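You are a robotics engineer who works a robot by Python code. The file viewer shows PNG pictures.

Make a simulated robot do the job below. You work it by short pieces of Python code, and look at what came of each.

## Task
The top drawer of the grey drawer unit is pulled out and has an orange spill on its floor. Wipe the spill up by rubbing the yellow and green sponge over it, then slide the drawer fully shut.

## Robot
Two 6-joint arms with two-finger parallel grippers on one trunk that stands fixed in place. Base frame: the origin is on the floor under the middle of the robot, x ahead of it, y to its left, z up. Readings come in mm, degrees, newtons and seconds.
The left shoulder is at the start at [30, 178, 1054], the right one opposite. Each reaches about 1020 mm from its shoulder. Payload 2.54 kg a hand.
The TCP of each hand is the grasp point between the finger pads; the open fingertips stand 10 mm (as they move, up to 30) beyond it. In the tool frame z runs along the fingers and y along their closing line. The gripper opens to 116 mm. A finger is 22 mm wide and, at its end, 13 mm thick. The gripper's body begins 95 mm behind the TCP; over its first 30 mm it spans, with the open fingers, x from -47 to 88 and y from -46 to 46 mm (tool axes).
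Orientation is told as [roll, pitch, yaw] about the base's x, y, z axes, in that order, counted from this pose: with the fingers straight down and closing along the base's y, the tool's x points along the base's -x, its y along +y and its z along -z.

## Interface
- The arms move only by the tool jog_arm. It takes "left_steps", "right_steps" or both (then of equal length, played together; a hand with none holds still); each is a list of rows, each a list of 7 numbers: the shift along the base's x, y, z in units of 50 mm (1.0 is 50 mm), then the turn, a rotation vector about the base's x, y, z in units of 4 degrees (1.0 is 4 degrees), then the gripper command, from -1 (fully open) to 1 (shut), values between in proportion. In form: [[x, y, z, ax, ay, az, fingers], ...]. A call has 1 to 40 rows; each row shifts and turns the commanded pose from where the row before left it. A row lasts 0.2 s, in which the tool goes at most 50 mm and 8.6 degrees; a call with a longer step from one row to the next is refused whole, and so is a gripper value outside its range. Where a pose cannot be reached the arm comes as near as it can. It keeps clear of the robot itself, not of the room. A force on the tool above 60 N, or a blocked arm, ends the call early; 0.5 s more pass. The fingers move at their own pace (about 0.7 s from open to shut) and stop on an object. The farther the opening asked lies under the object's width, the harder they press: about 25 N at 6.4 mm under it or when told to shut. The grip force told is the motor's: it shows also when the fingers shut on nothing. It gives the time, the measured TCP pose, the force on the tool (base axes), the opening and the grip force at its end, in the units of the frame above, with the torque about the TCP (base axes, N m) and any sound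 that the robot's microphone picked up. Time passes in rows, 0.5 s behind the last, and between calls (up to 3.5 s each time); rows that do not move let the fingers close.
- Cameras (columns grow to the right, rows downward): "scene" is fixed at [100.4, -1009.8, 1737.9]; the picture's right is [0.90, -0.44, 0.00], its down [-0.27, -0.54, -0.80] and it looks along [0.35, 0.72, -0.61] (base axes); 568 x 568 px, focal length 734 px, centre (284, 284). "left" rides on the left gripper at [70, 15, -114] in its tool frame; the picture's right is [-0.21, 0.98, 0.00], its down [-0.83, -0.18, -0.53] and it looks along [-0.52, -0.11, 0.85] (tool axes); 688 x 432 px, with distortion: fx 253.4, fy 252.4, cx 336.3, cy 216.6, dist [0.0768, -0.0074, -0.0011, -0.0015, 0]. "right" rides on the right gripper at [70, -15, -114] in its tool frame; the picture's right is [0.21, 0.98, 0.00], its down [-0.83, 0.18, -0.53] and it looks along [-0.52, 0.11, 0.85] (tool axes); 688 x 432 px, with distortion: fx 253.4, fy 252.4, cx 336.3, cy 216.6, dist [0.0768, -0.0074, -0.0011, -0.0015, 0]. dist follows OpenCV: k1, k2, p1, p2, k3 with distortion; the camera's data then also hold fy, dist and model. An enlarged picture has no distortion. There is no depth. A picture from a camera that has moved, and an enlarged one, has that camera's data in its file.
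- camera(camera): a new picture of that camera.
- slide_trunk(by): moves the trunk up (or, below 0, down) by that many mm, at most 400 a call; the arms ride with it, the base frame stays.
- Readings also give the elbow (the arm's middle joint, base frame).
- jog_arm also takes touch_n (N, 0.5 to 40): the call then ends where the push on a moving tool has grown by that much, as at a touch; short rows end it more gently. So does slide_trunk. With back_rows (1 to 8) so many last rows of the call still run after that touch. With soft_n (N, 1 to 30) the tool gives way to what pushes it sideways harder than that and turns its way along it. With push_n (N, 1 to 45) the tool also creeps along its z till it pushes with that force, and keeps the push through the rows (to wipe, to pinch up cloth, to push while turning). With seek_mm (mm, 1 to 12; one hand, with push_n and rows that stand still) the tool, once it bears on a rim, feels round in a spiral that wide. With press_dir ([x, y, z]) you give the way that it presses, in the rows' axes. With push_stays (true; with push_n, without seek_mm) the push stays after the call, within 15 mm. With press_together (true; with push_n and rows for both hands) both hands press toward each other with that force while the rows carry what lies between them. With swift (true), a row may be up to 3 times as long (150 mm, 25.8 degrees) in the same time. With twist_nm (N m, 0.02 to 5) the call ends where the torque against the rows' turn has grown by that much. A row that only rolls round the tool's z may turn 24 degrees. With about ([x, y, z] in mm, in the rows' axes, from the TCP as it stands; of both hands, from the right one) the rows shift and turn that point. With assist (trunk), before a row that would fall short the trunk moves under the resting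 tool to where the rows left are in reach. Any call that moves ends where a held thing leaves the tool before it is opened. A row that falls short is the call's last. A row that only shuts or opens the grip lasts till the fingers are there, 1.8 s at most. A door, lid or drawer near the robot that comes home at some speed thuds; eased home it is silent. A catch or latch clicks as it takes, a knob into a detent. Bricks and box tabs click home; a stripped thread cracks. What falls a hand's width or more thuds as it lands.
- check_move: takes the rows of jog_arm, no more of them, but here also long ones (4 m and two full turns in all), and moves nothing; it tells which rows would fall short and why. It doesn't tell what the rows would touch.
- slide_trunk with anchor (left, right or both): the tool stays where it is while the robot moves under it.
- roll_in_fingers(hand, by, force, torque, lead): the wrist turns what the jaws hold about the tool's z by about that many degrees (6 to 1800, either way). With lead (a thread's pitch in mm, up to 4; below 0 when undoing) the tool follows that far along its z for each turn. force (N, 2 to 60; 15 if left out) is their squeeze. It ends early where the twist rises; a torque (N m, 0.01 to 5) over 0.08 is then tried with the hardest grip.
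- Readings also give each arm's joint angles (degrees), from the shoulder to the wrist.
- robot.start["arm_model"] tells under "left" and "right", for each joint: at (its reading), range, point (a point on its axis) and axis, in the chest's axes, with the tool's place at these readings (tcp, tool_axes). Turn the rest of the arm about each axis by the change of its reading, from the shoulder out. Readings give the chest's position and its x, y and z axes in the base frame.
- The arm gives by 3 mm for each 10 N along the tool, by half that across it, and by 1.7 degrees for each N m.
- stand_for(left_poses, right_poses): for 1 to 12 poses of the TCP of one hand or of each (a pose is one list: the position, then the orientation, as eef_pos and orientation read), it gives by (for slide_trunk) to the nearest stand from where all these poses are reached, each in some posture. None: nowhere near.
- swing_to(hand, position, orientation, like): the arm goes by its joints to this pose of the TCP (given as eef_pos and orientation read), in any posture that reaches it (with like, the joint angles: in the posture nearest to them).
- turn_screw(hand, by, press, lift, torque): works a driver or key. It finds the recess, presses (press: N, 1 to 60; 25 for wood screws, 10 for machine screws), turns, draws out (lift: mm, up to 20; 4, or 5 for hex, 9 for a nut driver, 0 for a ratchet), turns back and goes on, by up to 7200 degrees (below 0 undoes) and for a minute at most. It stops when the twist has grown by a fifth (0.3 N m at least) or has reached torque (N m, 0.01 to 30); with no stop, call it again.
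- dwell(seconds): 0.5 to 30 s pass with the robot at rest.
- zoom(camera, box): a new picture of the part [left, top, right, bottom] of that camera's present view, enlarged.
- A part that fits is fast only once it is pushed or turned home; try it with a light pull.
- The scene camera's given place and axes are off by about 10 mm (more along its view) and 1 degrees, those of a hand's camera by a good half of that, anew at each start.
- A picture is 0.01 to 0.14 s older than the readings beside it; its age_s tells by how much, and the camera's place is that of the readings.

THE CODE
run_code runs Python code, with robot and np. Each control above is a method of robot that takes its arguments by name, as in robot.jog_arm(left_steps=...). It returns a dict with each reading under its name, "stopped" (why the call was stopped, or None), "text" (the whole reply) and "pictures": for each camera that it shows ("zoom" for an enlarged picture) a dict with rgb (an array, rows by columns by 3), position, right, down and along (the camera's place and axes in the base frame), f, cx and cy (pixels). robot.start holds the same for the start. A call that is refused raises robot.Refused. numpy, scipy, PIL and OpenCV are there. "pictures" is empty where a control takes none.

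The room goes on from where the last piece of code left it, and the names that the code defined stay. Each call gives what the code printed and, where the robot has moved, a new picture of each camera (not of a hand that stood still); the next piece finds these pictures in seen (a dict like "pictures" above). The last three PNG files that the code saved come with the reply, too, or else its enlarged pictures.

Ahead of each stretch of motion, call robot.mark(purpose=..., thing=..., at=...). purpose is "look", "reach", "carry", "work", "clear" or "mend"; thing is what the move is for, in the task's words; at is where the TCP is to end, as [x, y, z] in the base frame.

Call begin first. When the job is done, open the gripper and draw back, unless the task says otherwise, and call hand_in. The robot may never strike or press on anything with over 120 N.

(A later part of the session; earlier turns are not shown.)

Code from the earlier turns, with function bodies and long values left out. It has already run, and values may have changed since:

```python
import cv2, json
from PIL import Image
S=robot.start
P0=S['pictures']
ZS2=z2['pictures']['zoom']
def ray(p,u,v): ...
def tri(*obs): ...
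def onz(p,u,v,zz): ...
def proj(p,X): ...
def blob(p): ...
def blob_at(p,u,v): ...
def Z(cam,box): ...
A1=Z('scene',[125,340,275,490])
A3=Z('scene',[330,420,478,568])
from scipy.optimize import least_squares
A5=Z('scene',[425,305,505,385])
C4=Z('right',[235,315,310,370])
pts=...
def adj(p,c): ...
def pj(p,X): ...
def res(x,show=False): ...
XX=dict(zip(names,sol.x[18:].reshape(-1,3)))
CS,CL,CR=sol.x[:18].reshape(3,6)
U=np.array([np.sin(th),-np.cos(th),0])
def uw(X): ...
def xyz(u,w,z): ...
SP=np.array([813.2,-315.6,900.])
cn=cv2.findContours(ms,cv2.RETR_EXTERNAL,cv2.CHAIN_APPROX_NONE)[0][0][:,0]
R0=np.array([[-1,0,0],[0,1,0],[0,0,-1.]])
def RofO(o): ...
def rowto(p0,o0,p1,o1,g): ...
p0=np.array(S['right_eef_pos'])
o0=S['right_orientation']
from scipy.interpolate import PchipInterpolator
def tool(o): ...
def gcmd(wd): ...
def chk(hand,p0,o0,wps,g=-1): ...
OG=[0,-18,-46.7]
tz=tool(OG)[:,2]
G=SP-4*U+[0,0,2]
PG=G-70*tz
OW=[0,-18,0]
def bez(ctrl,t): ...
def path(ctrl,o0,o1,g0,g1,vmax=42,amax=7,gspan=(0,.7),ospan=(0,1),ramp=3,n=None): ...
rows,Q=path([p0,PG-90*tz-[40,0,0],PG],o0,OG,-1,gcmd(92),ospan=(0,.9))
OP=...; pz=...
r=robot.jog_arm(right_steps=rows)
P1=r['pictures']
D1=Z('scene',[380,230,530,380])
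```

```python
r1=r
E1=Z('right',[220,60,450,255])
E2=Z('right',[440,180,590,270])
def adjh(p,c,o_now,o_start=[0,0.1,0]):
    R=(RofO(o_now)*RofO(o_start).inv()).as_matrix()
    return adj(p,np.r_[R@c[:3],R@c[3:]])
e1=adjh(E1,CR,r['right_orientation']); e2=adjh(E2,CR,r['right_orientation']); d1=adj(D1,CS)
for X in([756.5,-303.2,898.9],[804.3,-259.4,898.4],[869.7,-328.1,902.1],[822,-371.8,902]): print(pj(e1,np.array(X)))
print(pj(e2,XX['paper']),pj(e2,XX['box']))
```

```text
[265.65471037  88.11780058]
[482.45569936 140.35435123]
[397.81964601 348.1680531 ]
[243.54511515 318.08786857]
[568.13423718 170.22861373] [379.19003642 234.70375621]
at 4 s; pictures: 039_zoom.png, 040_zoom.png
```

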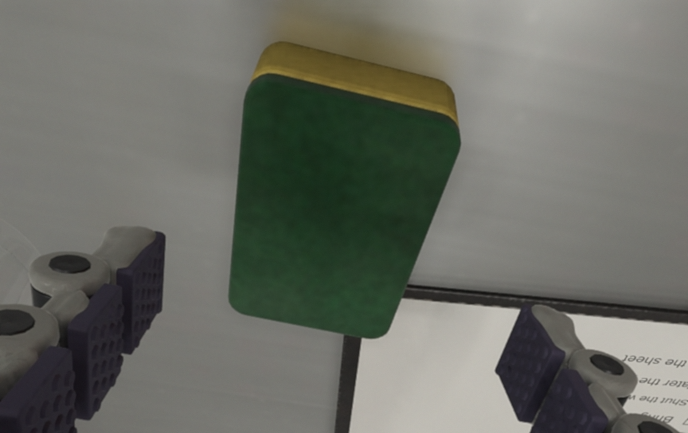

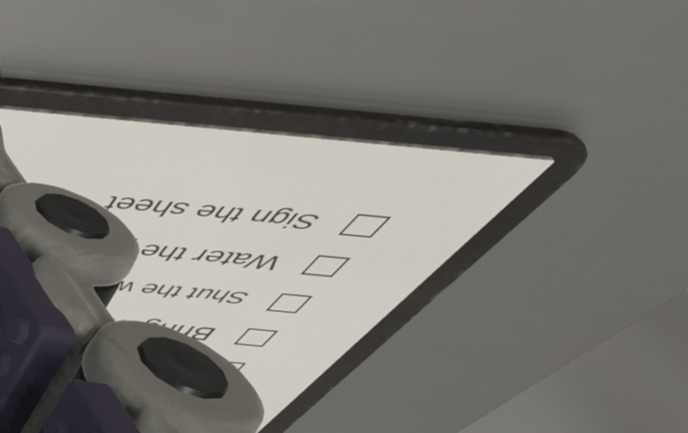

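```python
pts['paper'].append(('r1',E2,555,159)); pts['box'].append(('r1',E2,365,226))
pts['nf']=[('s',A5,78,277),('r',C4,412,152),('r1',E1,246,76)]
pts['ff']=[('s',A5,131,113),('r',C4,566,282),('r1',E1,466,128)]
pts['fb']=[('s',A5,522,195),('r',C4,272,407),('r1',E1,385,342)]
pts['nb']=[('s',A5,483,366),('r',C4,108,287),('r1',E1,227,311)]
names=list(pts)
T1=tool(r1['right_orientation']);p1=np.array(r1['right_eef_pos'])
Rr=(RofO(r1['right_orientation'])*RofO(o0).inv()).as_matrix()
tips=[('r1',E1,1,-1,165,233),('r1',E1,-1,-1,162,309),('r1',E1,1,1,524,305),('r1',E1,-1,1,496,370),('s',D1,1,1,303,249),('s',D1,-1,1,352,248)]
def res(x,show=False):
    cams={'s':x[0:6],'l':x[6:12],'r':x[12:18],'r1':np.r_[Rr@x[12:15],Rr@x[15:18]]}
    X=dict(zip(names,x[21:].reshape(-1,3)));hx,hy,ez=x[18:21]
    r=[]
    for n in names:
        for c,p,u,v in pts[n]:
            e=(pj(adj(p,cams[c]),X[n])-[u,v])/p['f']/{'s':0.0006,'r1':0.004}.get(c,0.0018)
            if show and abs(e).max()>1.5: print(n,c,e.round(1))
            r+=list(e)
    for c,p,sx,sy,u,v in tips:
        e=(pj(adj(p,cams[c]),p1+T1@[sx*hx,sy*hy,ez])-[u,v])/p['f']/{'s':0.0008,'r1':0.005}[c]; r+=list(e)
        if show: print('tip',c,e.round(1))
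    r+=[(hx-11)/1,(hy-46.5)/1]
    r+=list(x[0:3]/8)+list(x[3:6]/0.7)+list(x[6:9]/4)+list(x[9:12]/.4)+list(x[12:15]/4)+list(x[15:18]/.4)
    for a,b in[('pRo','pLo'),('pRi','pLi'),('pRo','pRi'),('wFR','wFL'),('hR','hL'),('cFR','cFL'),('cFRb','cFLb'),('nf','ff'),('ff','fb'),('fb','nb')]:
        r.append((X[a][2]-X[b][2])/1.)
    for a,b in[('pRo','pRob'),('pRi','pRib'),('cFR','cFRb'),('cFL','cFLb')]:
        r+=list((X[a][:2]-X[b][:2])/1.)
    ang=lambda a,b:np.arctan2(*(X[b]-X[a])[1::-1])
    r+=[(ang('pRo','pLo')-ang('cFR','cFL'))/.002,(ang('wFR','wFL')-ang('cFR','cFL'))/.003,(ang('hR','hL')-ang('cFR','cFL'))/.006,(X['paper'][2]-X['cFL'][2]-4)/2]
    return np.array(r)
X0=np.array([tri(*[o[1:] for o in pts[n]])[0] for n in names])
sol=least_squares(res,np.r_[CS,CL,CR,11,46.5,20,X0.ravel()],loss='soft_l1')
res(sol.x,True)
print(sol.cost,sol.x[:18].reshape(3,6).round(2),sol.x[18:21])
np.set_printoptions(suppress=True)
XX=dict(zip(names,sol.x[21:].reshape(-1,3)));CS,CL,CR=sol.x[:18].reshape(3,6)
sd=np.sqrt(np.diag(np.linalg.inv(sol.jac.T@sol.jac)))[21:].reshape(-1,3)
d=XX['cFL']-XX['cFR'];th=np.arctan2(d[1],d[0]);print(np.degrees(th))
W=np.array([np.cos(th),np.sin(th),0]); U=np.array([np.sin(th),-np.cos(th),0]); O=np.r_[XX['cFR'][:2],0]
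for n,s in zip(names,sd): print(n,XX[n].round(1),uw(XX[n]),s.round(1))
SP=np.mean([XX[k] for k in('nf','ff','fb','nb')],0)
a=(XX['fb']+XX['nb']-XX['ff']-XX['nf'])/2;b=(XX['fb']-XX['nb']+XX['ff']-XX['nf'])/2
print(SP,np.linalg.norm(a),np.degrees(np.arctan2(a[1],a[0])),np.linalg.norm(b),np.degrees(np.arctan2(b[1],b[0])),T1.T@(SP-p1))
```

```text
tip r1 [0.  0.2]
tip r1 [-0.3  0.3]
tip r1 [ 0.1 -0.6]
tip r1 [-0.1 -0.1]
tip s [0.4 0.1]
tip s [-0.  -0.1]
11.781484379513476 [[ 2.36  9.94 -7.2  -0.61 -0.43 -0.76]
 [-2.02 -1.37  1.96  0.07  0.37 -0.19]
 [ 0.52 -0.91 -0.57  0.39  0.23 -0.17]] [10.76360782 46.41110014 18.6324621 ]
44.936212221593266
pRo [ 263.6 -188.5  828.7] [-389.1    0.8  828.7] [1.2 1.2 4. ]
pRi [ 275.5 -199.8  828.6] [-372.7    1.2  828.6] [1.2 1.1 4. ]
pRib [ 275.2 -199.9  697.5] [-372.9    1.   697.5] [1.3 1.3 4.6]
pRob [ 263.6 -189.1  698.5] [-388.7    0.4  698.5] [1.4 1.5 4.7]
wFR [ 314.4 -178.5  797.9] [-360.3   43.8  797.9] [1.1 1.3 4.2]
wFL [676.6 183.3 797.9] [-360.6  555.7  797.9] [2.1 2.4 4.2]
pLo [685.  231.9 828.7] [-389.   596.1  828.7] [2.2 2.6 4.1]
pLi [696.8 221.5 828.4] [-373.4  597.   828.4] [2.2 2.5 4. ]
hR [376.9 -19.5 762. ] [-428.7  200.3  762. ] [1.2 1.9 4. ]
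hL [518.  121.1 762.4] [-428.6  399.6  762.4] [1.6 2.4 4.1]
cFR [ 537.9 -464.5  871.3] [  0.    0.  871.3] [0.9 1.2 3.7]
cFRb [ 537.4 -464.7  833.5] [ -0.2  -0.5 833.5] [1.  1.2 3.8]
cFL [960.2 -43.1 871.1] [  0.  596.6 871.1] [2.2 1.7 3.6]
cFLb [960.1 -43.3 833.6] [  0.  596.4 833.6] [2.4 1.7 3.8]
paper [ 991.  -173.3  875.8] [113.9 526.4 875.8] [2.2 1.4 3.6]
box [ 995.  -208.9  876.4] [142.  504.1 876.4] [2.2 1.3 3.6]
spill [ 600.1 -105.9  730.9] [-209.9  297.4  730.9] [1.4 1.5 4.2]
nf [ 750.1 -302.9  902.6] [ 35.5 264.4 902.6] [0.9 0.9 3.4]
ff [ 796.4 -260.   902.9] [ 37.8 327.5 902.9] [1.2 0.9 3.4]
fb [ 861.9 -327.9  904.9] [132.2 325.9 904.9] [1.3 1.1 3.4]
nb [ 814.1 -371.1  905.1] [129.  261.6 905.1] [1.1 1.1 3.3]
[ 805.62578368 -315.45294528  903.87037646] 93.97540312941295 -46.420761153969174 63.794634653562774 42.461161962846774 [-1.28533836 -4.27573343 70.95468603]
at 4 s; pictures: none, as the robot has not moved
```

```python
c=robot.camera(camera='right'); print(c['text']); print(c['pictures']['right']['position'],E1['position'],p1+T1@[70,-15,-114])
print(tool(o0).T@(P0['right']['position']-p0),T1.T@(E1['position']-p1))
```

```text
taken
[ 712.8 -230.4 1058.7] [ 712.8 -230.4 1058.7] [ 712.5528533  -231.06334387 1057.56055196]
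[  71.00322292  -14.5        -116.37625331] [  69.94481713  -14.36987307 -115.18293843]
at 4 s; pictures: none, as the robot has not moved
```

```python
G=SP-4*U; G[2]=907.5
robot.mark(purpose='reach',thing='yellow and green sponge',at=[float(x) for x in G])
rows,Q=path([p1,G-30*tz,G],r1['right_orientation'],OG,gcmd(92),gcmd(92),vmax=22,ramp=2)
rows+= [[0]*6+[gcmd(92)],[0]*6+[gcmd(54)]]
print(len(rows))
r=robot.jog_arm(right_steps=rows)
def show(r,h='right'):
    print('\n'.join(l for l in r['text'].split('\n') if not l.startswith(('left' if h=='right' else 'right')+'_') and not l.startswith('chest')))
show(r); print(G)
D2=Z('scene',[415,285,515,385]); E3=Z('right',[220,120,470,330])
```

```text
7
clock: 6.4
right_eef_pos: [802.8, -313.9, 907.5]
right_orientation: [0.2, -17.7, -46.4]
right_wrist_force: [-0.5, 0.1, 2.4]
right_mean force: [0.1, -0.13, 0.51]
right_moment: [0.0, 0.0, -0.02]
right_width: 55.7
right_grip_force: 4.6
right_joint angles: [6.5, 60.1, 0.0, 105.2, -11.4, 76.1, 41.3]
right_elbow: [332.4, -210.3, 1230.7]
right joints allow a turn about the tool's z of: [130.0, -210.0]
trunk travel left (down, up): [-102.0, 438.0]
[ 802.80050721 -312.621371    907.5       ]
at 6 s; pictures: scene, right, 043_zoom.png, 044_zoom.png
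```

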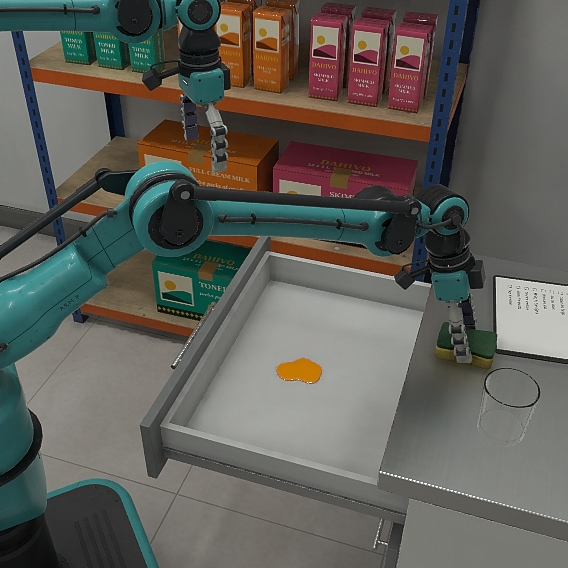

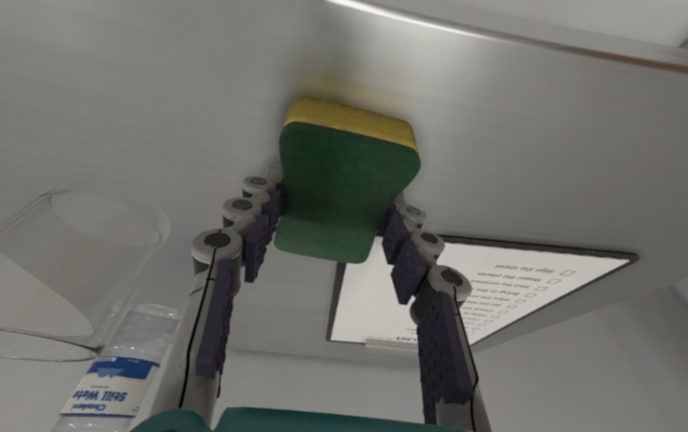

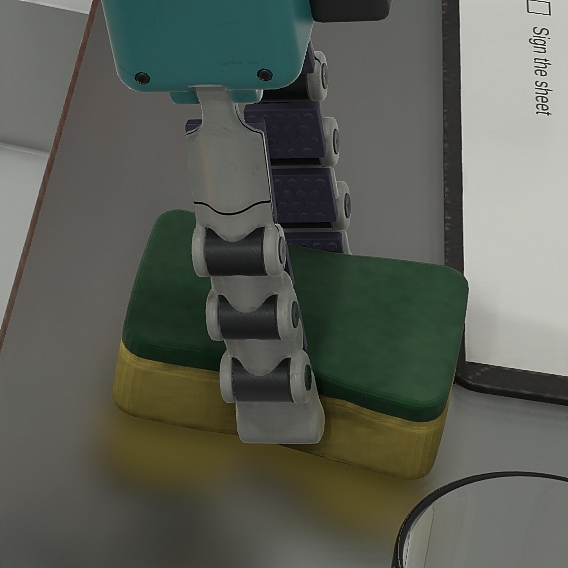

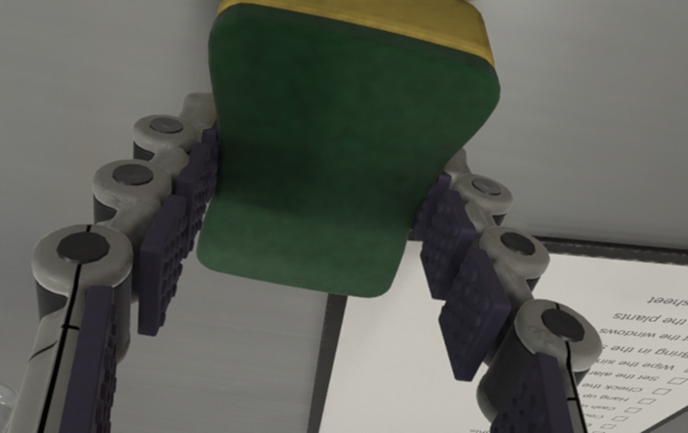

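```python
r2=r;p2=np.array(r['right_eef_pos']);T2=tool(r['right_orientation'])
def inplane(p,u,v,T,P,ax,val):
    o,d=ray(p,u,v);o=T.T@(o-P);d=T.T@d; return o+d*(val-o[ax])/d[ax]
d1=adj(D1,CS);d2=adj(D2,CS)
q=inplane(d1,290,391,T1,p1,2,18.6);print(q)
for u in(243,320):
    t=inplane(d2,u,443,T2,p2,1,q[1]+(93.1-55.7)/2);print(t,uw(p2+T2@t))
print(uw(onz(d2,112,405,871.2)),uw(onz(d2,428,482,871.2)))
zs2=adj(ZS2,CS);sp=np.array([uw(onz(zs2,u,v,731)) for u,v in cn]); print('spill',sp.min(0),sp.max(0))
import matplotlib; matplotlib.use('Agg')
```

```text
[ -0.41355407 -57.74618887  18.6       ]
[ 11.42833605 -39.04618887  25.24394386] [ 76.4 255.1 879.8]
[-11.02674902 -39.04618887  24.96476592] [ 97.7 254.6 886.9]
[ 36.9 268.4 871.2] [130.4 265.8 871.2]
spill [-254.8  265.6  731. ] [-168.3  334.8  731. ]
Traceback (most recent call last):
  File "code17", line 11, in <module>
    import matplotlib; matplotlib.use('Agg')
    ^^^^^^^^^^^^^^^^^
ModuleNotFoundError: No module named 'matplotlib'
at 6 s; pictures: none, as the robot has not moved
```

```python
for u,v in[(27,45),(68,90),(62,5)]:
    t=inplane(d1,u,v,T1,p1,1,-36); print(t.round(0),'u,z offset',((T2@t)@U).round(0),(T2@t)[2].round(0))
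ZT=731+(907.5-871.2)
W0=xyz(-215,222,ZT+7)
ctrl=[p2,p2+[0,0,55]-10*U,xyz(-90,285,990),xyz(-215,225,945),xyz(-215,222,850),W0]
gh=gcmd(42)
rows,Q=path(ctrl,r2['right_orientation'],r2['right_orientation'],gh,gh,vmax=40)
print(np.array([uw(q) for q in Q]))
print(robot.check_move(right_steps=rows+[list(W*160/50)+[0,0,0,gh],list(-U*25/50)+[0,0,0,gh]])['text'])
```

```text
[  85.  -36. -146.] u,z offset -126.0 114.0
[  72.  -36. -123.] u,z offset -107.0 96.0
[  66.  -36. -164.] u,z offset -114.0 136.0
[[  80.5  293.9  907.5]
 [  77.5  293.8  915.8]
 [  62.9  292.7  931.4]
 [  32.2  289.2  946.1]
 [  -4.6  283.4  954.1]
 [ -42.   276.2  956. ]
 [ -78.9  267.7  952.5]
 [-114.7  258.2  943.2]
 [-147.9  248.2  927.6]
 [-176.6  238.4  904.6]
 [-198.   230.1  874.3]
 [-210.2  224.6  838.7]
 [-214.4  222.4  804.8]
 [-215.   222.   783.2]
 [-215.   222.   774.3]]
every row is in reach
at 6 s; pictures: scene
```

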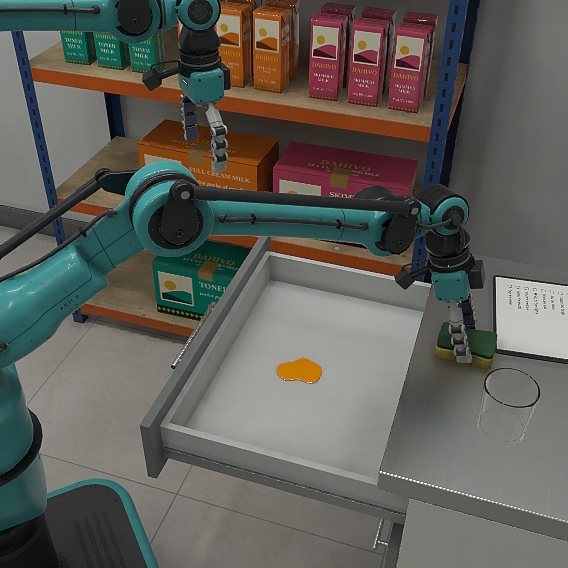

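```python
W0=xyz(-215,222,ZT+8); ctrl[-1]=W0
rows,Q=path(ctrl,r2['right_orientation'],r2['right_orientation'],gh,gh,vmax=40)
robot.mark(purpose='carry',thing='yellow and green sponge',at=[float(x) for x in W0])
r=robot.jog_arm(right_steps=[[0]*6+[gh]]+rows); show(r); print(uw(r['right_eef_pos']))
D3=Z('scene',[230,320,360,450])
```

```text
clock: 10.8
right_eef_pos: [541.6, -153.9, 775.6]
right_orientation: [0.2, -18.0, -46.6]
right_wrist_force: [-0.8, -0.5, 0.4]
right_moment: [0.01, -0.05, 0.02]
right_width: 43.3
right_grip_force: 6.8
right_joint angles: [-9.9, 42.9, 0.0, 158.0, -15.3, 79.8, 57.9]
right_elbow: [267.4, -141.7, 1311.6]
right joints allow a turn about the tool's z of: [110.0, -230.0]
trunk travel left (down, up): [-102.0, 438.0]
[-217.2  222.   775.6]
at 11 s; pictures: scene, right, 049_zoom.png
```

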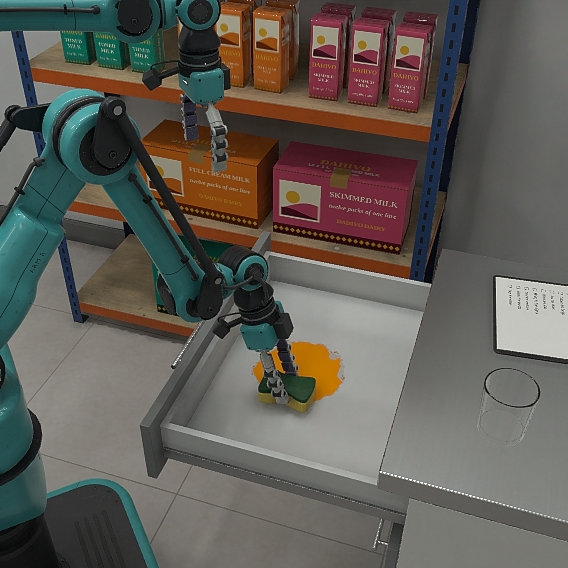

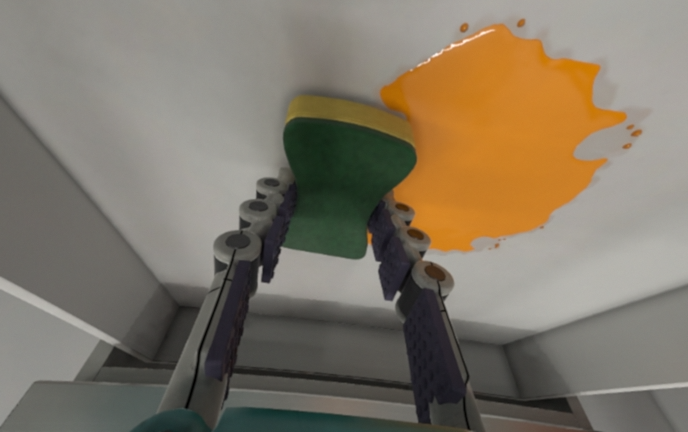

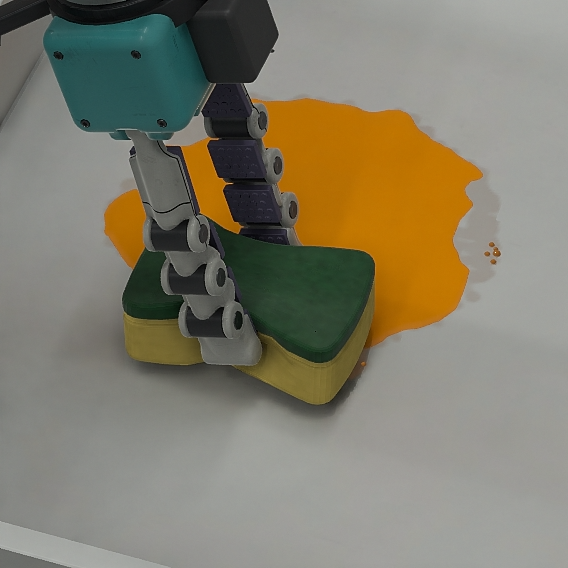

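```python
r3=r
def topmap(p,zz=731,u0=-380,u1=20,w0=30,w1=570,s=1.5):
    uu,ww=np.meshgrid(np.arange(u0,u1,1/s),np.arange(w1,w0,-1/s))
    X=O+uu[...,None]*U+ww[...,None]*W+[0,0,zz];d=X-p['position']
    x=(d@p['right'])/(d@p['along']);y=(d@p['down'])/(d@p['along'])
    if 'dist' in p:
        k1,k2,a,b,_=p['dist'];q=x*x+y*y;k=1+k1*q+k2*q*q
        x,y=x*k+2*a*x*y+b*(q+2*x*x),y*k+a*(q+2*y*y)+2*b*x*y
        x[(q>4)|(d@p['along']<=0)]=99
    im=cv2.remap(p['rgb'],(p['cx']+p['f']*x).astype('f4'),(p['cy']+p.get('fy',p['f'])*y).astype('f4'),cv2.INTER_LINEAR)
    im=np.ascontiguousarray(im)
    for u in range(-350,u1,50):
        for w in range(50,w1,50): cv2.drawMarker(im,(int((u-u0)*s),int((w1-w)*s)),(0,0,255),cv2.MARKER_CROSS,5)
        cv2.putText(im,str(u),(int((u-u0)*s)-16,12),0,.4,(0,0,255))
    for w in range(50,w1,50): cv2.putText(im,str(w),(0,int((w1-w)*s)+4),0,.4,(0,0,255))
    return im
def look(r,name='map.png'):
    a=adj(Z('scene',[160,230,430,500]),CS); b=adjh(robot.camera(camera='right')['pictures']['right'],CR,r['right_orientation']); c=adj(Z('left',[90,20,410,310]),CL)
    Image.fromarray(np.hstack([topmap(q,s=1.3) for q in(a,b,c)])).save(name); return a,b,c
M=look(r)
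Image.fromarray(Z('scene',[340,260,540,460])['rgb']).save('counter.png')
Image.fromarray(M[2]['rgb']).save('left.png')
```

```text
at 14 s; pictures: map.png, counter.png, left.png
```

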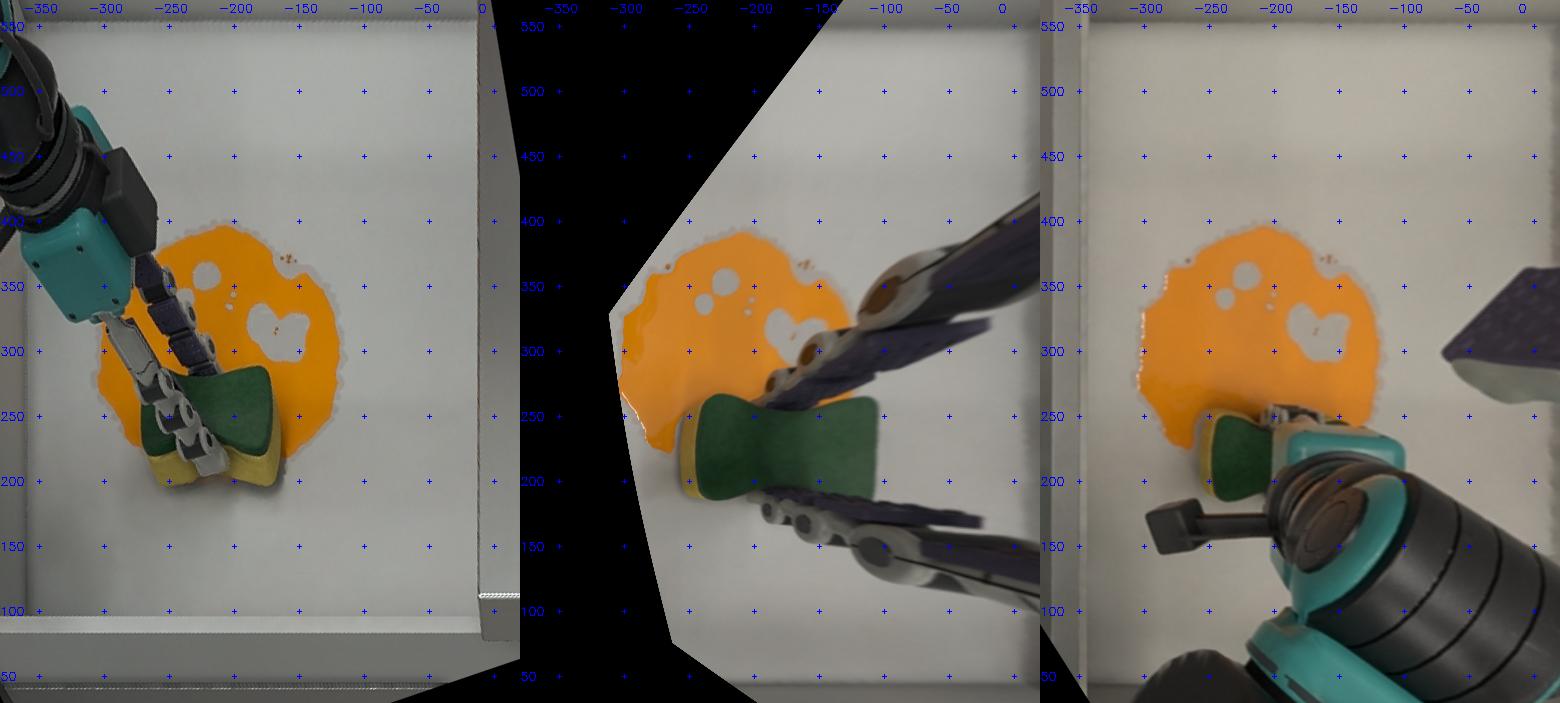

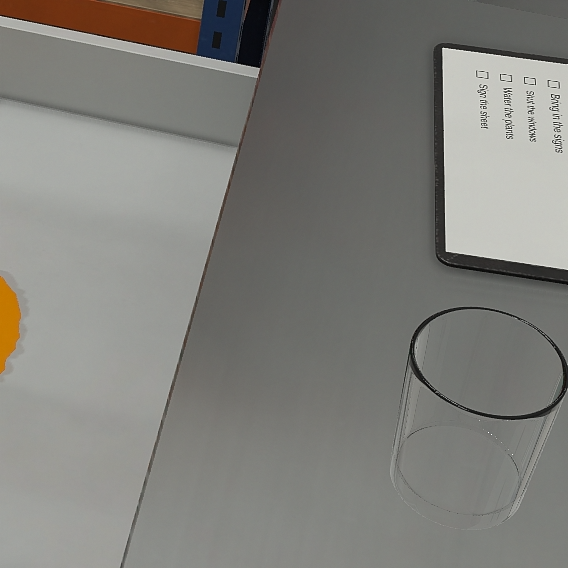

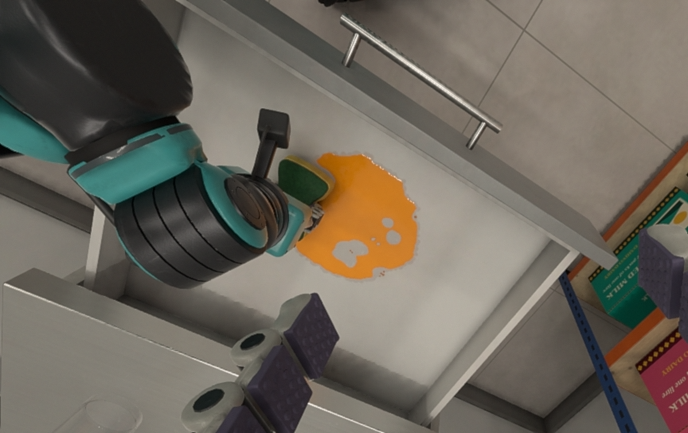

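```python
from scipy.interpolate import CubicSpline
p3=np.array(r3['right_eef_pos']);o3=r3['right_orientation']
sc=adj(robot.camera(camera='scene')['pictures']['scene'],CS)
az=np.radians(9.9);Ta=np.array([[np.cos(az),-np.sin(az),0],[np.sin(az),np.cos(az),0],[0,0,1]]);sh=np.array([30,-178,0.])
for nm,u,v in[('rod low',215,283),('fore end',208,308),('rod up',115,110),('elbow',110,150),('wrist',255,268)]: print(nm,inplane(sc,u,v,Ta,sh,1,-45).round(0))
def wipe_rows(pstart,wps,step,g):
    a=np.array([uw(pstart)[:2]]+wps,float);t=np.r_[0,np.cumsum(np.linalg.norm(np.diff(a,axis=0),axis=1))]
    P=PchipInterpolator(t,a)(np.linspace(0,t[-1],600));s=np.r_[0,np.cumsum(np.linalg.norm(np.diff(P,axis=0),axis=1))]
    N=int(np.ceil(s[-1]/step))+1;v=np.ones(N);v[0]=v[-1]=.5;f=np.r_[0,np.cumsum(v)]/v.sum()*s[-1]
    Q=np.c_[np.interp(f,s,P[:,0]),np.interp(f,s,P[:,1])]
    return [[float(x) for x in (d[0]*U+d[1]*W)/50]+[0,0,0,g] for d in np.diff(Q,axis=0)],Q
wps=[(-170,232),(-155,300),(-165,362),(-214,385),(-260,362),(-270,300),(-262,238),(-225,215),(-212,260),(-212,340)]
rows,Q=wipe_rows(p3,wps,17,gh);print(len(rows))
print(robot.check_move(right_steps=[[0,0,-.24,0,0,0,gh]]+rows)['text'])
for q in wps:
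    wr=xyz(*q,765)-245*tool(o3)[:,2];d=wr-sh;a=np.arctan2(d[1],d[0]);f=np.array([502,20,1127])-sh
    print(q,'r wrist',np.hypot(*d[:2]).round(),'left tip r,lat',(f[0]*np.cos(a)+f[1]*np.sin(a)).round(),(-f[0]*np.sin(a)+f[1]*np.cos(a)).round())
```

```text
rod low [ 386.  -45. 1041.]
fore end [371. -45. 999.]
rod up [ 262.  -45. 1358.]
elbow [ 249.  -45. 1309.]
wrist [ 461.  -45. 1038.]
36
every row is in reach
(-170, 232) r wrist 502.0 left tip r,lat 490.0 148.0
(-155, 300) r wrist 565.0 left tip r,lat 497.0 121.0
(-165, 362) r wrist 611.0 left tip r,lat 505.0 84.0
(-214, 385) r wrist 608.0 left tip r,lat 510.0 39.0
(-260, 362) r wrist 567.0 left tip r,lat 512.0 11.0
(-270, 300) r wrist 507.0 left tip r,lat 511.0 27.0
(-262, 238) r wrist 455.0 left tip r,lat 508.0 65.0
(-225, 215) r wrist 455.0 left tip r,lat 499.0 113.0
(-212, 260) r wrist 500.0 left tip r,lat 502.0 98.0
(-212, 340) r wrist 569.0 left tip r,lat 508.0 59.0
at 14 s; pictures: scene
```

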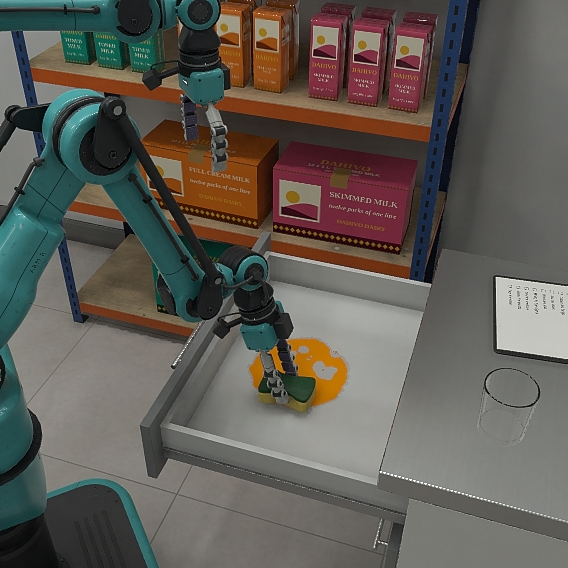

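```python
wps=[(-170,232),(-155,300),(-165,362),(-214,385),(-260,362),(-270,300),(-262,238),(-225,215),(-212,260),(-212,345)]
rows,Q=wipe_rows(p3,wps,17,gh)
robot.mark(purpose='work',thing='orange spill',at=[float(x) for x in xyz(*wps[-1],767)])
r=robot.jog_arm(right_steps=[[0]*6+[gh]]*(40-len(rows))+rows,push_n=4,press_dir=[0,0,-1]); show(r); print(uw(r['right_eef_pos']))
M=look(r)
Image.fromarray(Z('scene',[235,290,375,430])['rgb']).save('z.png')
```

```text
clock: 22.2
right_eef_pos: [632.3, -71.5, 764.1]
right_orientation: [-0.2, -18.1, -46.5]
right_wrist_force: [-1.7, -1.6, 5.3]
right_moment: [-0.05, 0.09, -0.03]
right_width: 43.7
right_grip_force: 8.1
right_joint angles: [-16.5, 53.1, 0.0, 144.7, -16.4, 81.8, 64.3]
right_elbow: [302.7, -99.2, 1268.6]
right joints allow a turn about the tool's z of: [100.0, -230.0]
trunk travel left (down, up): [-102.0, 438.0]
[-211.5  344.4  764.1]
at 22 s; pictures: scene, right, map.png, z.png
```

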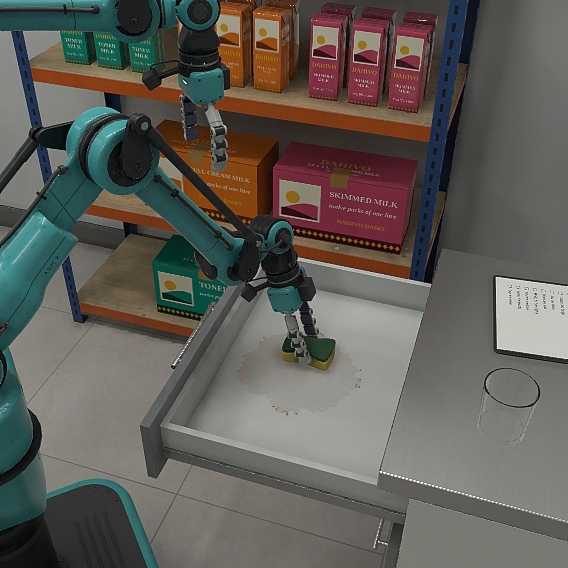

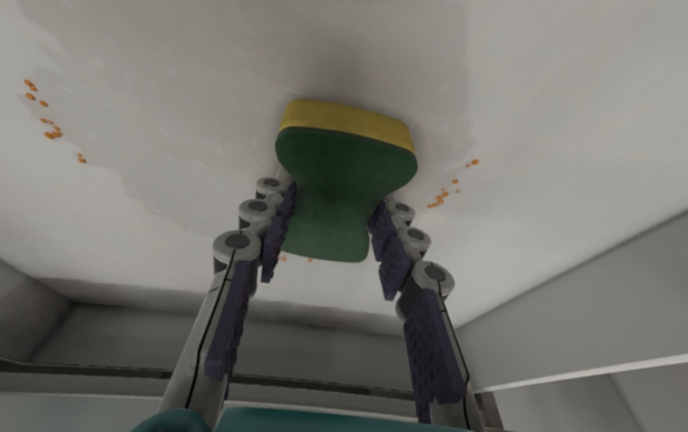

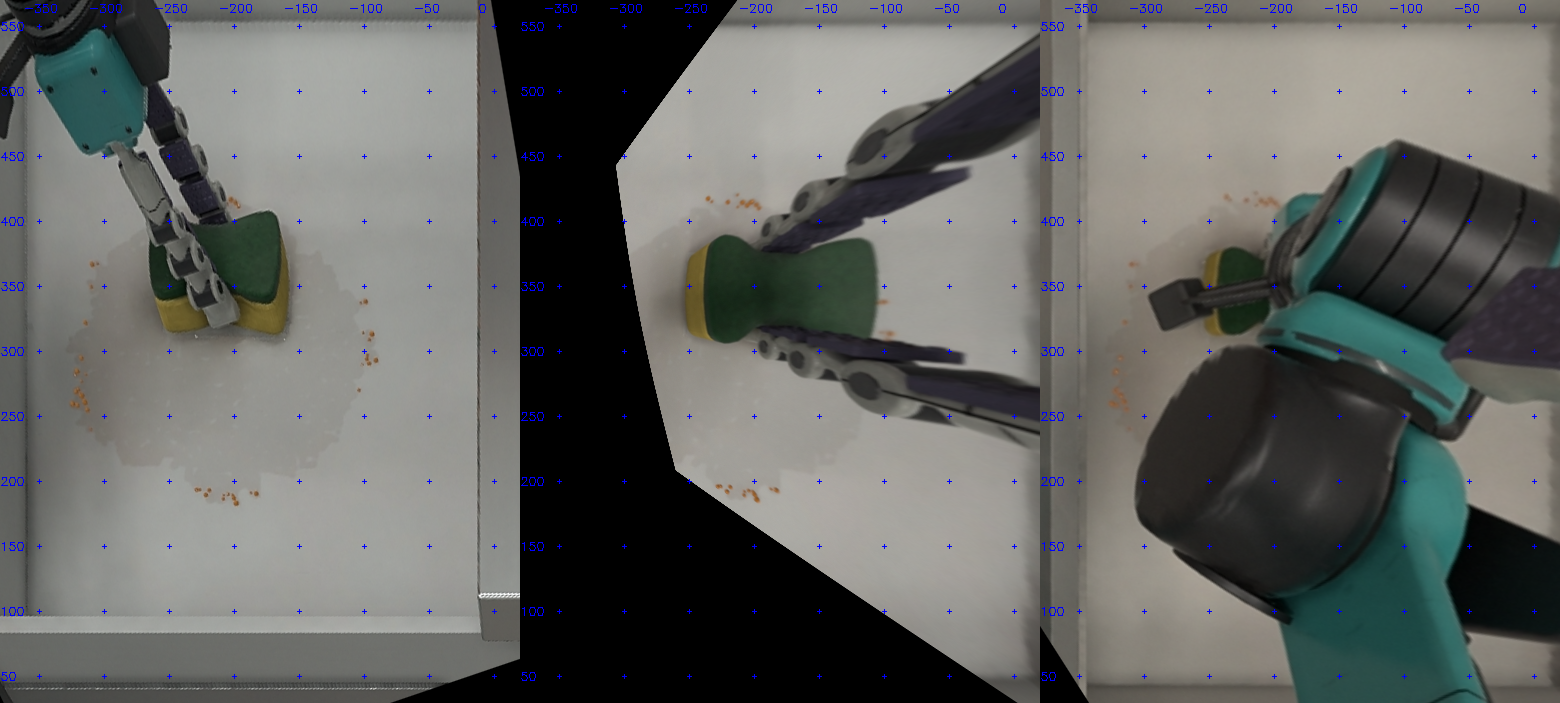

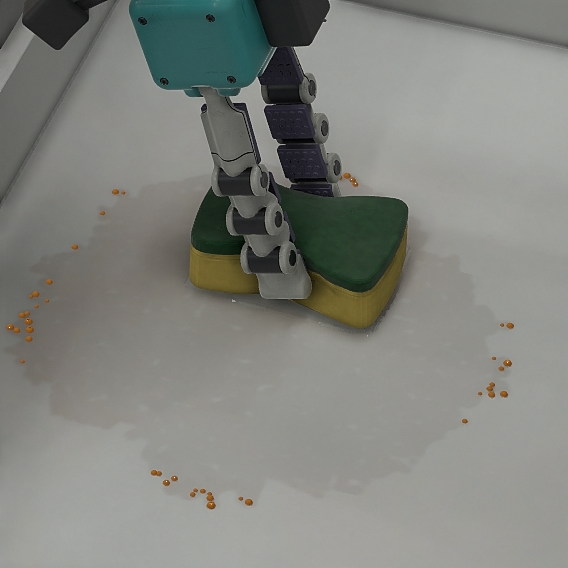

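```python
r4=r;p4=np.array(r['right_eef_pos'])
wps=[(-200,398),(-228,420),(-280,378),(-293,310),(-290,250),(-235,193),(-185,188),(-135,240),(-124,300),(-128,352)]
rows,Q=wipe_rows(p4,wps,17,gh);print(len(rows),Q.min(0),Q.max(0))
print(robot.check_move(right_steps=rows)['text'])
for q in wps[:4]:
    wr=xyz(*q,765)-245*tool(o3)[:,2];d=wr-sh;a=np.arctan2(d[1],d[0]);f=np.array([502,20,1127])-sh
    print(q,'r wrist',np.hypot(*d[:2]).round(),'left tip r,lat',(f[0]*np.cos(a)+f[1]*np.sin(a)).round(),(-f[0]*np.sin(a)+f[1]*np.cos(a)).round())
```

```text
38 [-292.92837101  188.01473957] [-124.09798122  419.85717516]
every row is in reach
(-200, 398) r wrist 625.0 left tip r,lat 510.0 45.0
(-228, 420) r wrist 633.0 left tip r,lat 512.0 17.0
(-280, 378) r wrist 574.0 left tip r,lat 512.0 -11.0
(-293, 310) r wrist 506.0 left tip r,lat 512.0 2.0
at 22 s; pictures: scene
```

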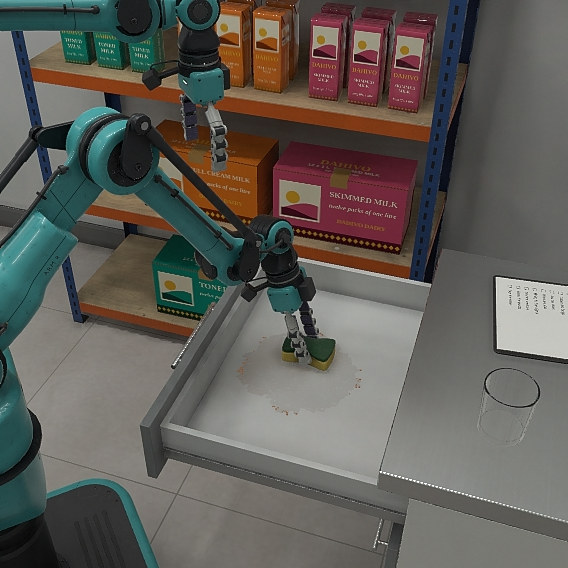

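```python
robot.mark(purpose='work',thing='orange spill',at=[float(x) for x in xyz(*wps[-1],765)])
r=robot.jog_arm(right_steps=rows,push_n=4,press_dir=[0,0,-1]); show(r); print(uw(r['right_eef_pos']))
M=look(r)
Image.fromarray(Z('scene',[215,270,405,460])['rgb']).save('z.png')
```

```text
clock: 30.4
right_eef_pos: [697.4, -124.9, 763.1]
right_orientation: [-0.1, -18.1, -46.6]
right_wrist_force: [-2.0, -2.2, 4.2]
right_moment: [-0.08, 0.06, -0.03]
right_width: 43.7
right_grip_force: 7.1
right_joint angles: [-10.1, 58.3, 0.0, 137.4, -15.4, 80.0, 58.1]
right_elbow: [325.6, -128.2, 1239.1]
right joints allow a turn about the tool's z of: [110.0, -230.0]
trunk travel left (down, up): [-102.0, 438.0]
[-127.7  352.8  763.1]
at 30 s; pictures: scene, right, map.png, z.png
```

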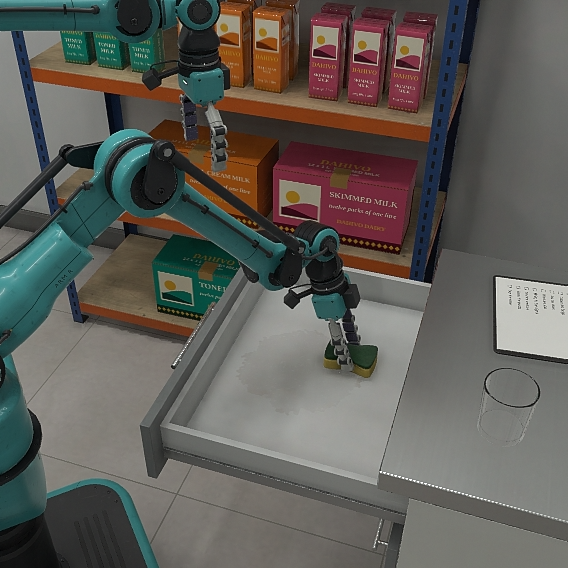

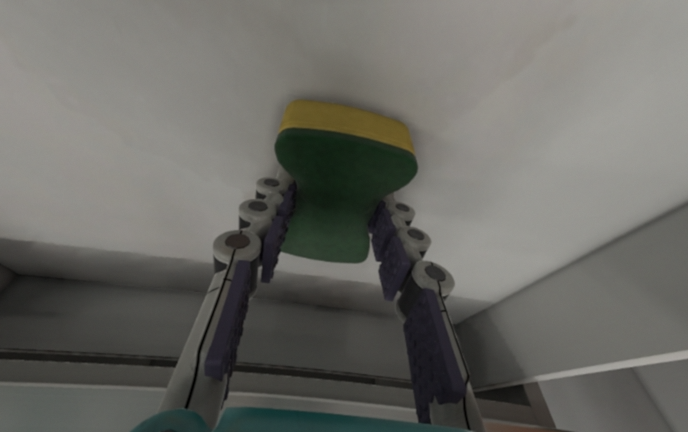

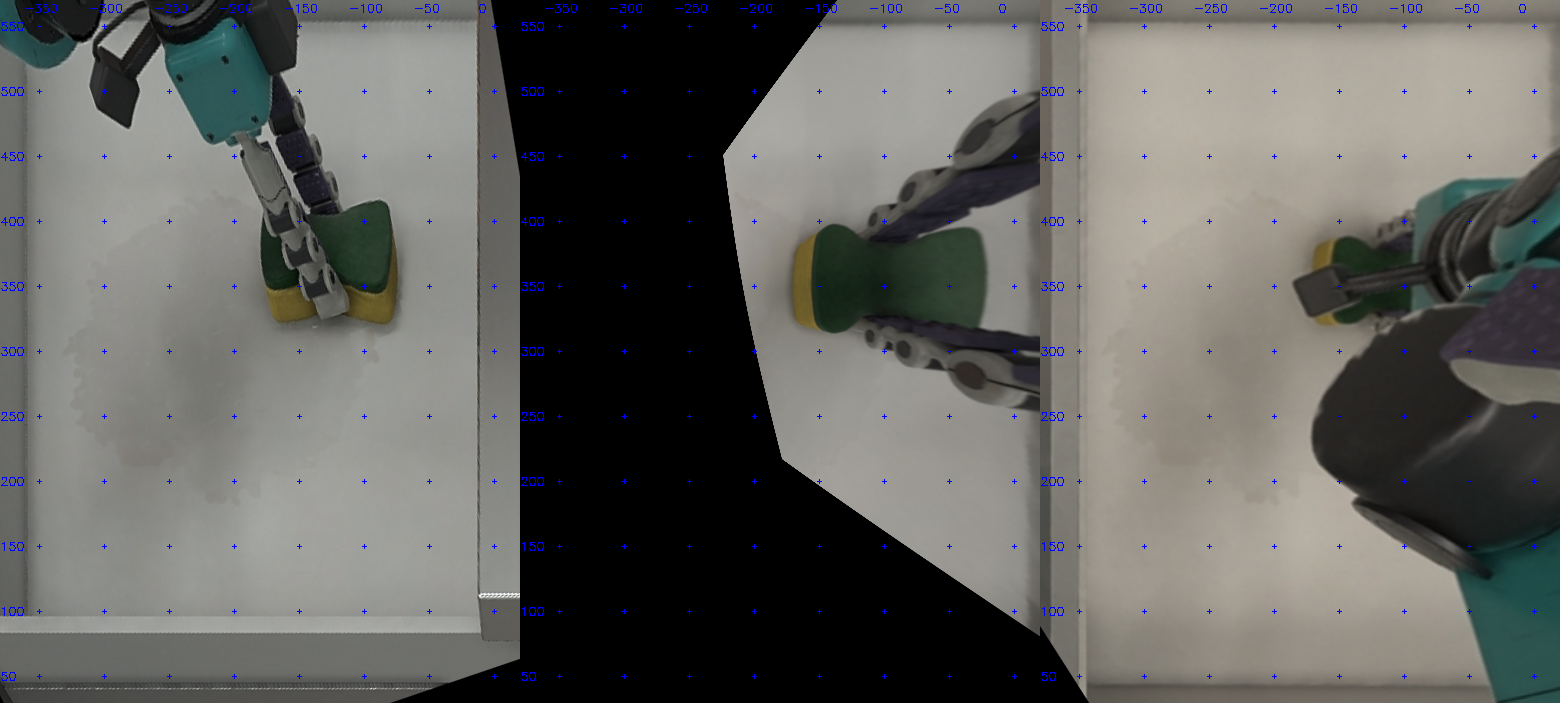

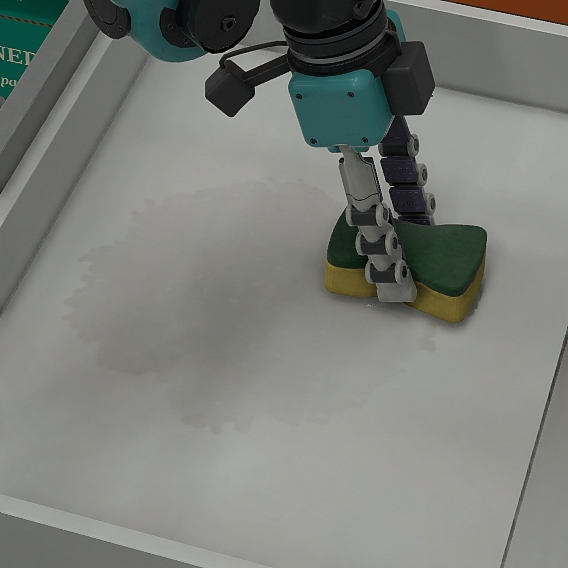

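```python
p5=np.array(r['right_eef_pos']);o5=r['right_orientation']
PL=p2.copy();PL[2]=907
ctrl=[p5,xyz(-132,345,860),xyz(-140,300,985),xyz(-30,294,975),xyz(76,294,965),PL]
rows,Q=path(ctrl,o5,[0,-17.8,-46.5],gh,gh,vmax=38)
print(np.array([uw(q) for q in Q]))
t=robot.check_move(right_steps=rows)['text'];print(t)
q=np.array([uw(x) for x in Q]); ok=all((z_-36>885) for u_,w_,z_ in q if -80<u_<50)
if 'every row' in t and ok:
    robot.mark(purpose='carry',thing='yellow and green sponge',at=[float(x) for x in PL])
    r=robot.jog_arm(right_steps=rows); show(r); print(uw(r['right_eef_pos']))
    M=look(r)
    Image.fromarray(Z('scene',[160,235,430,505])['rgb']).save('z.png')
    Image.fromarray(Z('scene',[415,285,515,385])['rgb']).save('z2.png')
```

```text
[[-127.7  352.8  763.1]
 [-128.1  352.   771.7]
 [-128.9  349.3  792.5]
 [-128.9  343.4  825.4]
 [-125.5  335.1  861.4]
 [-115.9  325.6  895.8]
 [ -97.2  315.6  926.1]
 [ -68.5  306.8  947.5]
 [ -33.6  300.6  957.8]
 [   3.2  296.8  958.2]
 [  39.2  294.8  950. ]
 [  67.7  294.   933. ]
 [  78.9  293.9  915.5]
 [  80.5  293.9  907. ]]
every row is in reach
clock: 33.7
right_eef_pos: [801.8, -313.9, 908.4]
right_orientation: [0.2, -17.9, -46.7]
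right_wrist_force: [-0.4, 0.8, 3.0]
right_moment: [0.04, 0.02, 0.01]
right_width: 43.7
right_grip_force: 7.5
right_joint angles: [6.4, 59.7, 0.0, 105.5, -11.7, 76.1, 41.6]
right_elbow: [329.7, -210.8, 1231.3]
right joints allow a turn about the tool's z of: [130.0, -210.0]
trunk travel left (down, up): [-102.0, 438.0]
[ 79.8 293.2 908.4]
at 34 s; pictures: scene, right, map.png, z.png, z2.png
```

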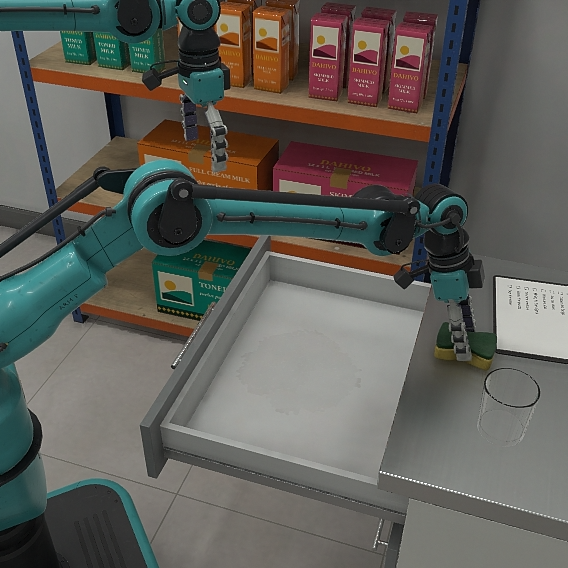

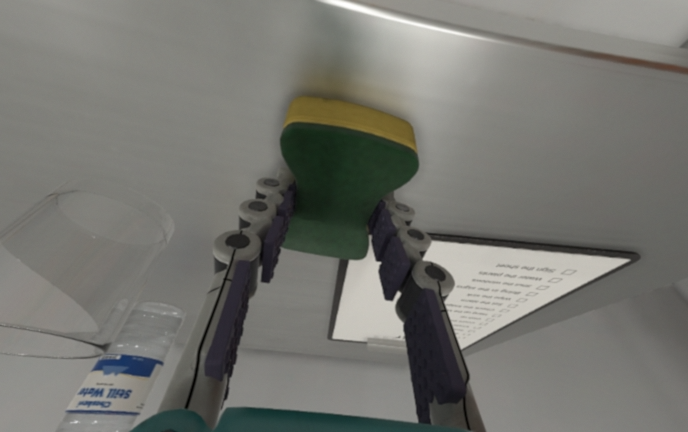

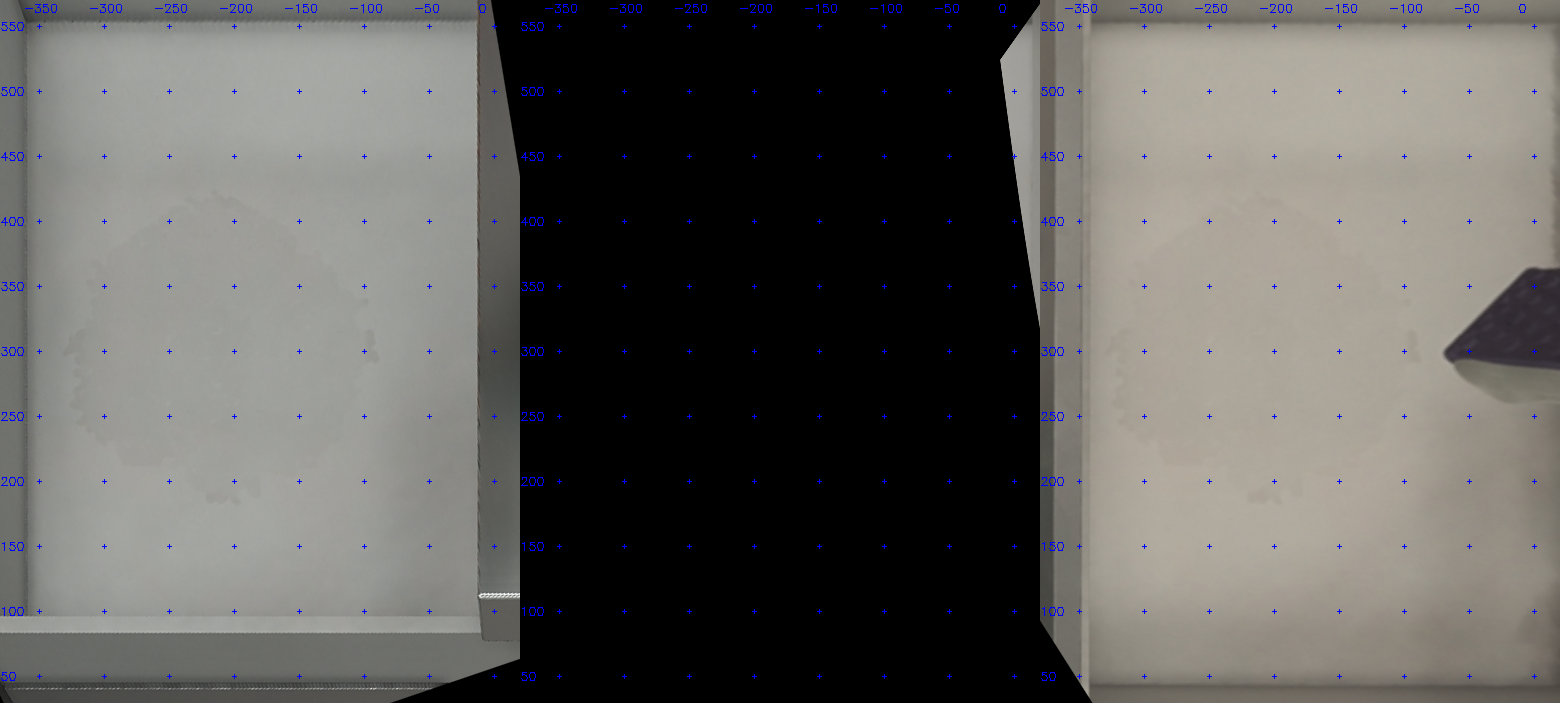

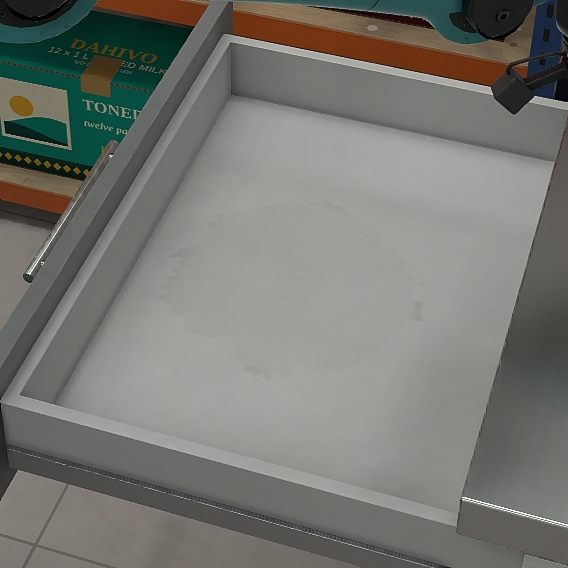

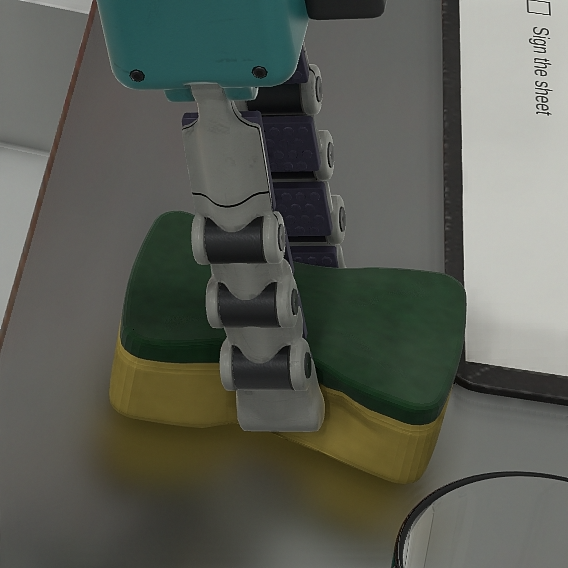

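```python
r6=r
TU=np.c_[U,W,[0,0,1]];a3=adj(A3,CS)
for nm,u,v in[('low outer',219,492),('low inner',259,501),('carcass',305,298)]: print(nm,inplane(a3,u,v,TU,O,1,.5).round(1))
F1=Z('scene',[125,340,275,490]); print('panel now',np.abs(F1['rgb'].astype(int)-A1['rgb'])[300:540,40:170].mean())
def tcp_for(u,zc,tilt,w=298):
    o=[0,-tilt,-45.06];T=tool(o);return xyz(u,w,zc)-T@[-11,0,30],o
def tilt_at(u): return float(np.interp(u,[-389,-70],[18,50]))
def zc_at(u): return float(np.interp(u,[-389,-70],[798,790]))
pl=np.array(r['left_eef_pos']);ol=r['left_orientation']
print(chk('left',pl,ol,[tcp_for(u,zc_at(u),tilt_at(u)) for u in(-412,-389,-350,-300,-250,-200,-150,-100,-70,-30,0,45)],1))
Image.fromarray(Z('scene',[200,280,400,480])['rgb']).save('z.png')
```

```text
low outer [ 28.7   0.5 692.1]
low inner [ 45.2   0.5 694. ]
carcass [ 48.3   0.5 830.9]
panel now 1.5507905982905983
every row is in reach
at 34 s; pictures: scene, z.png
```

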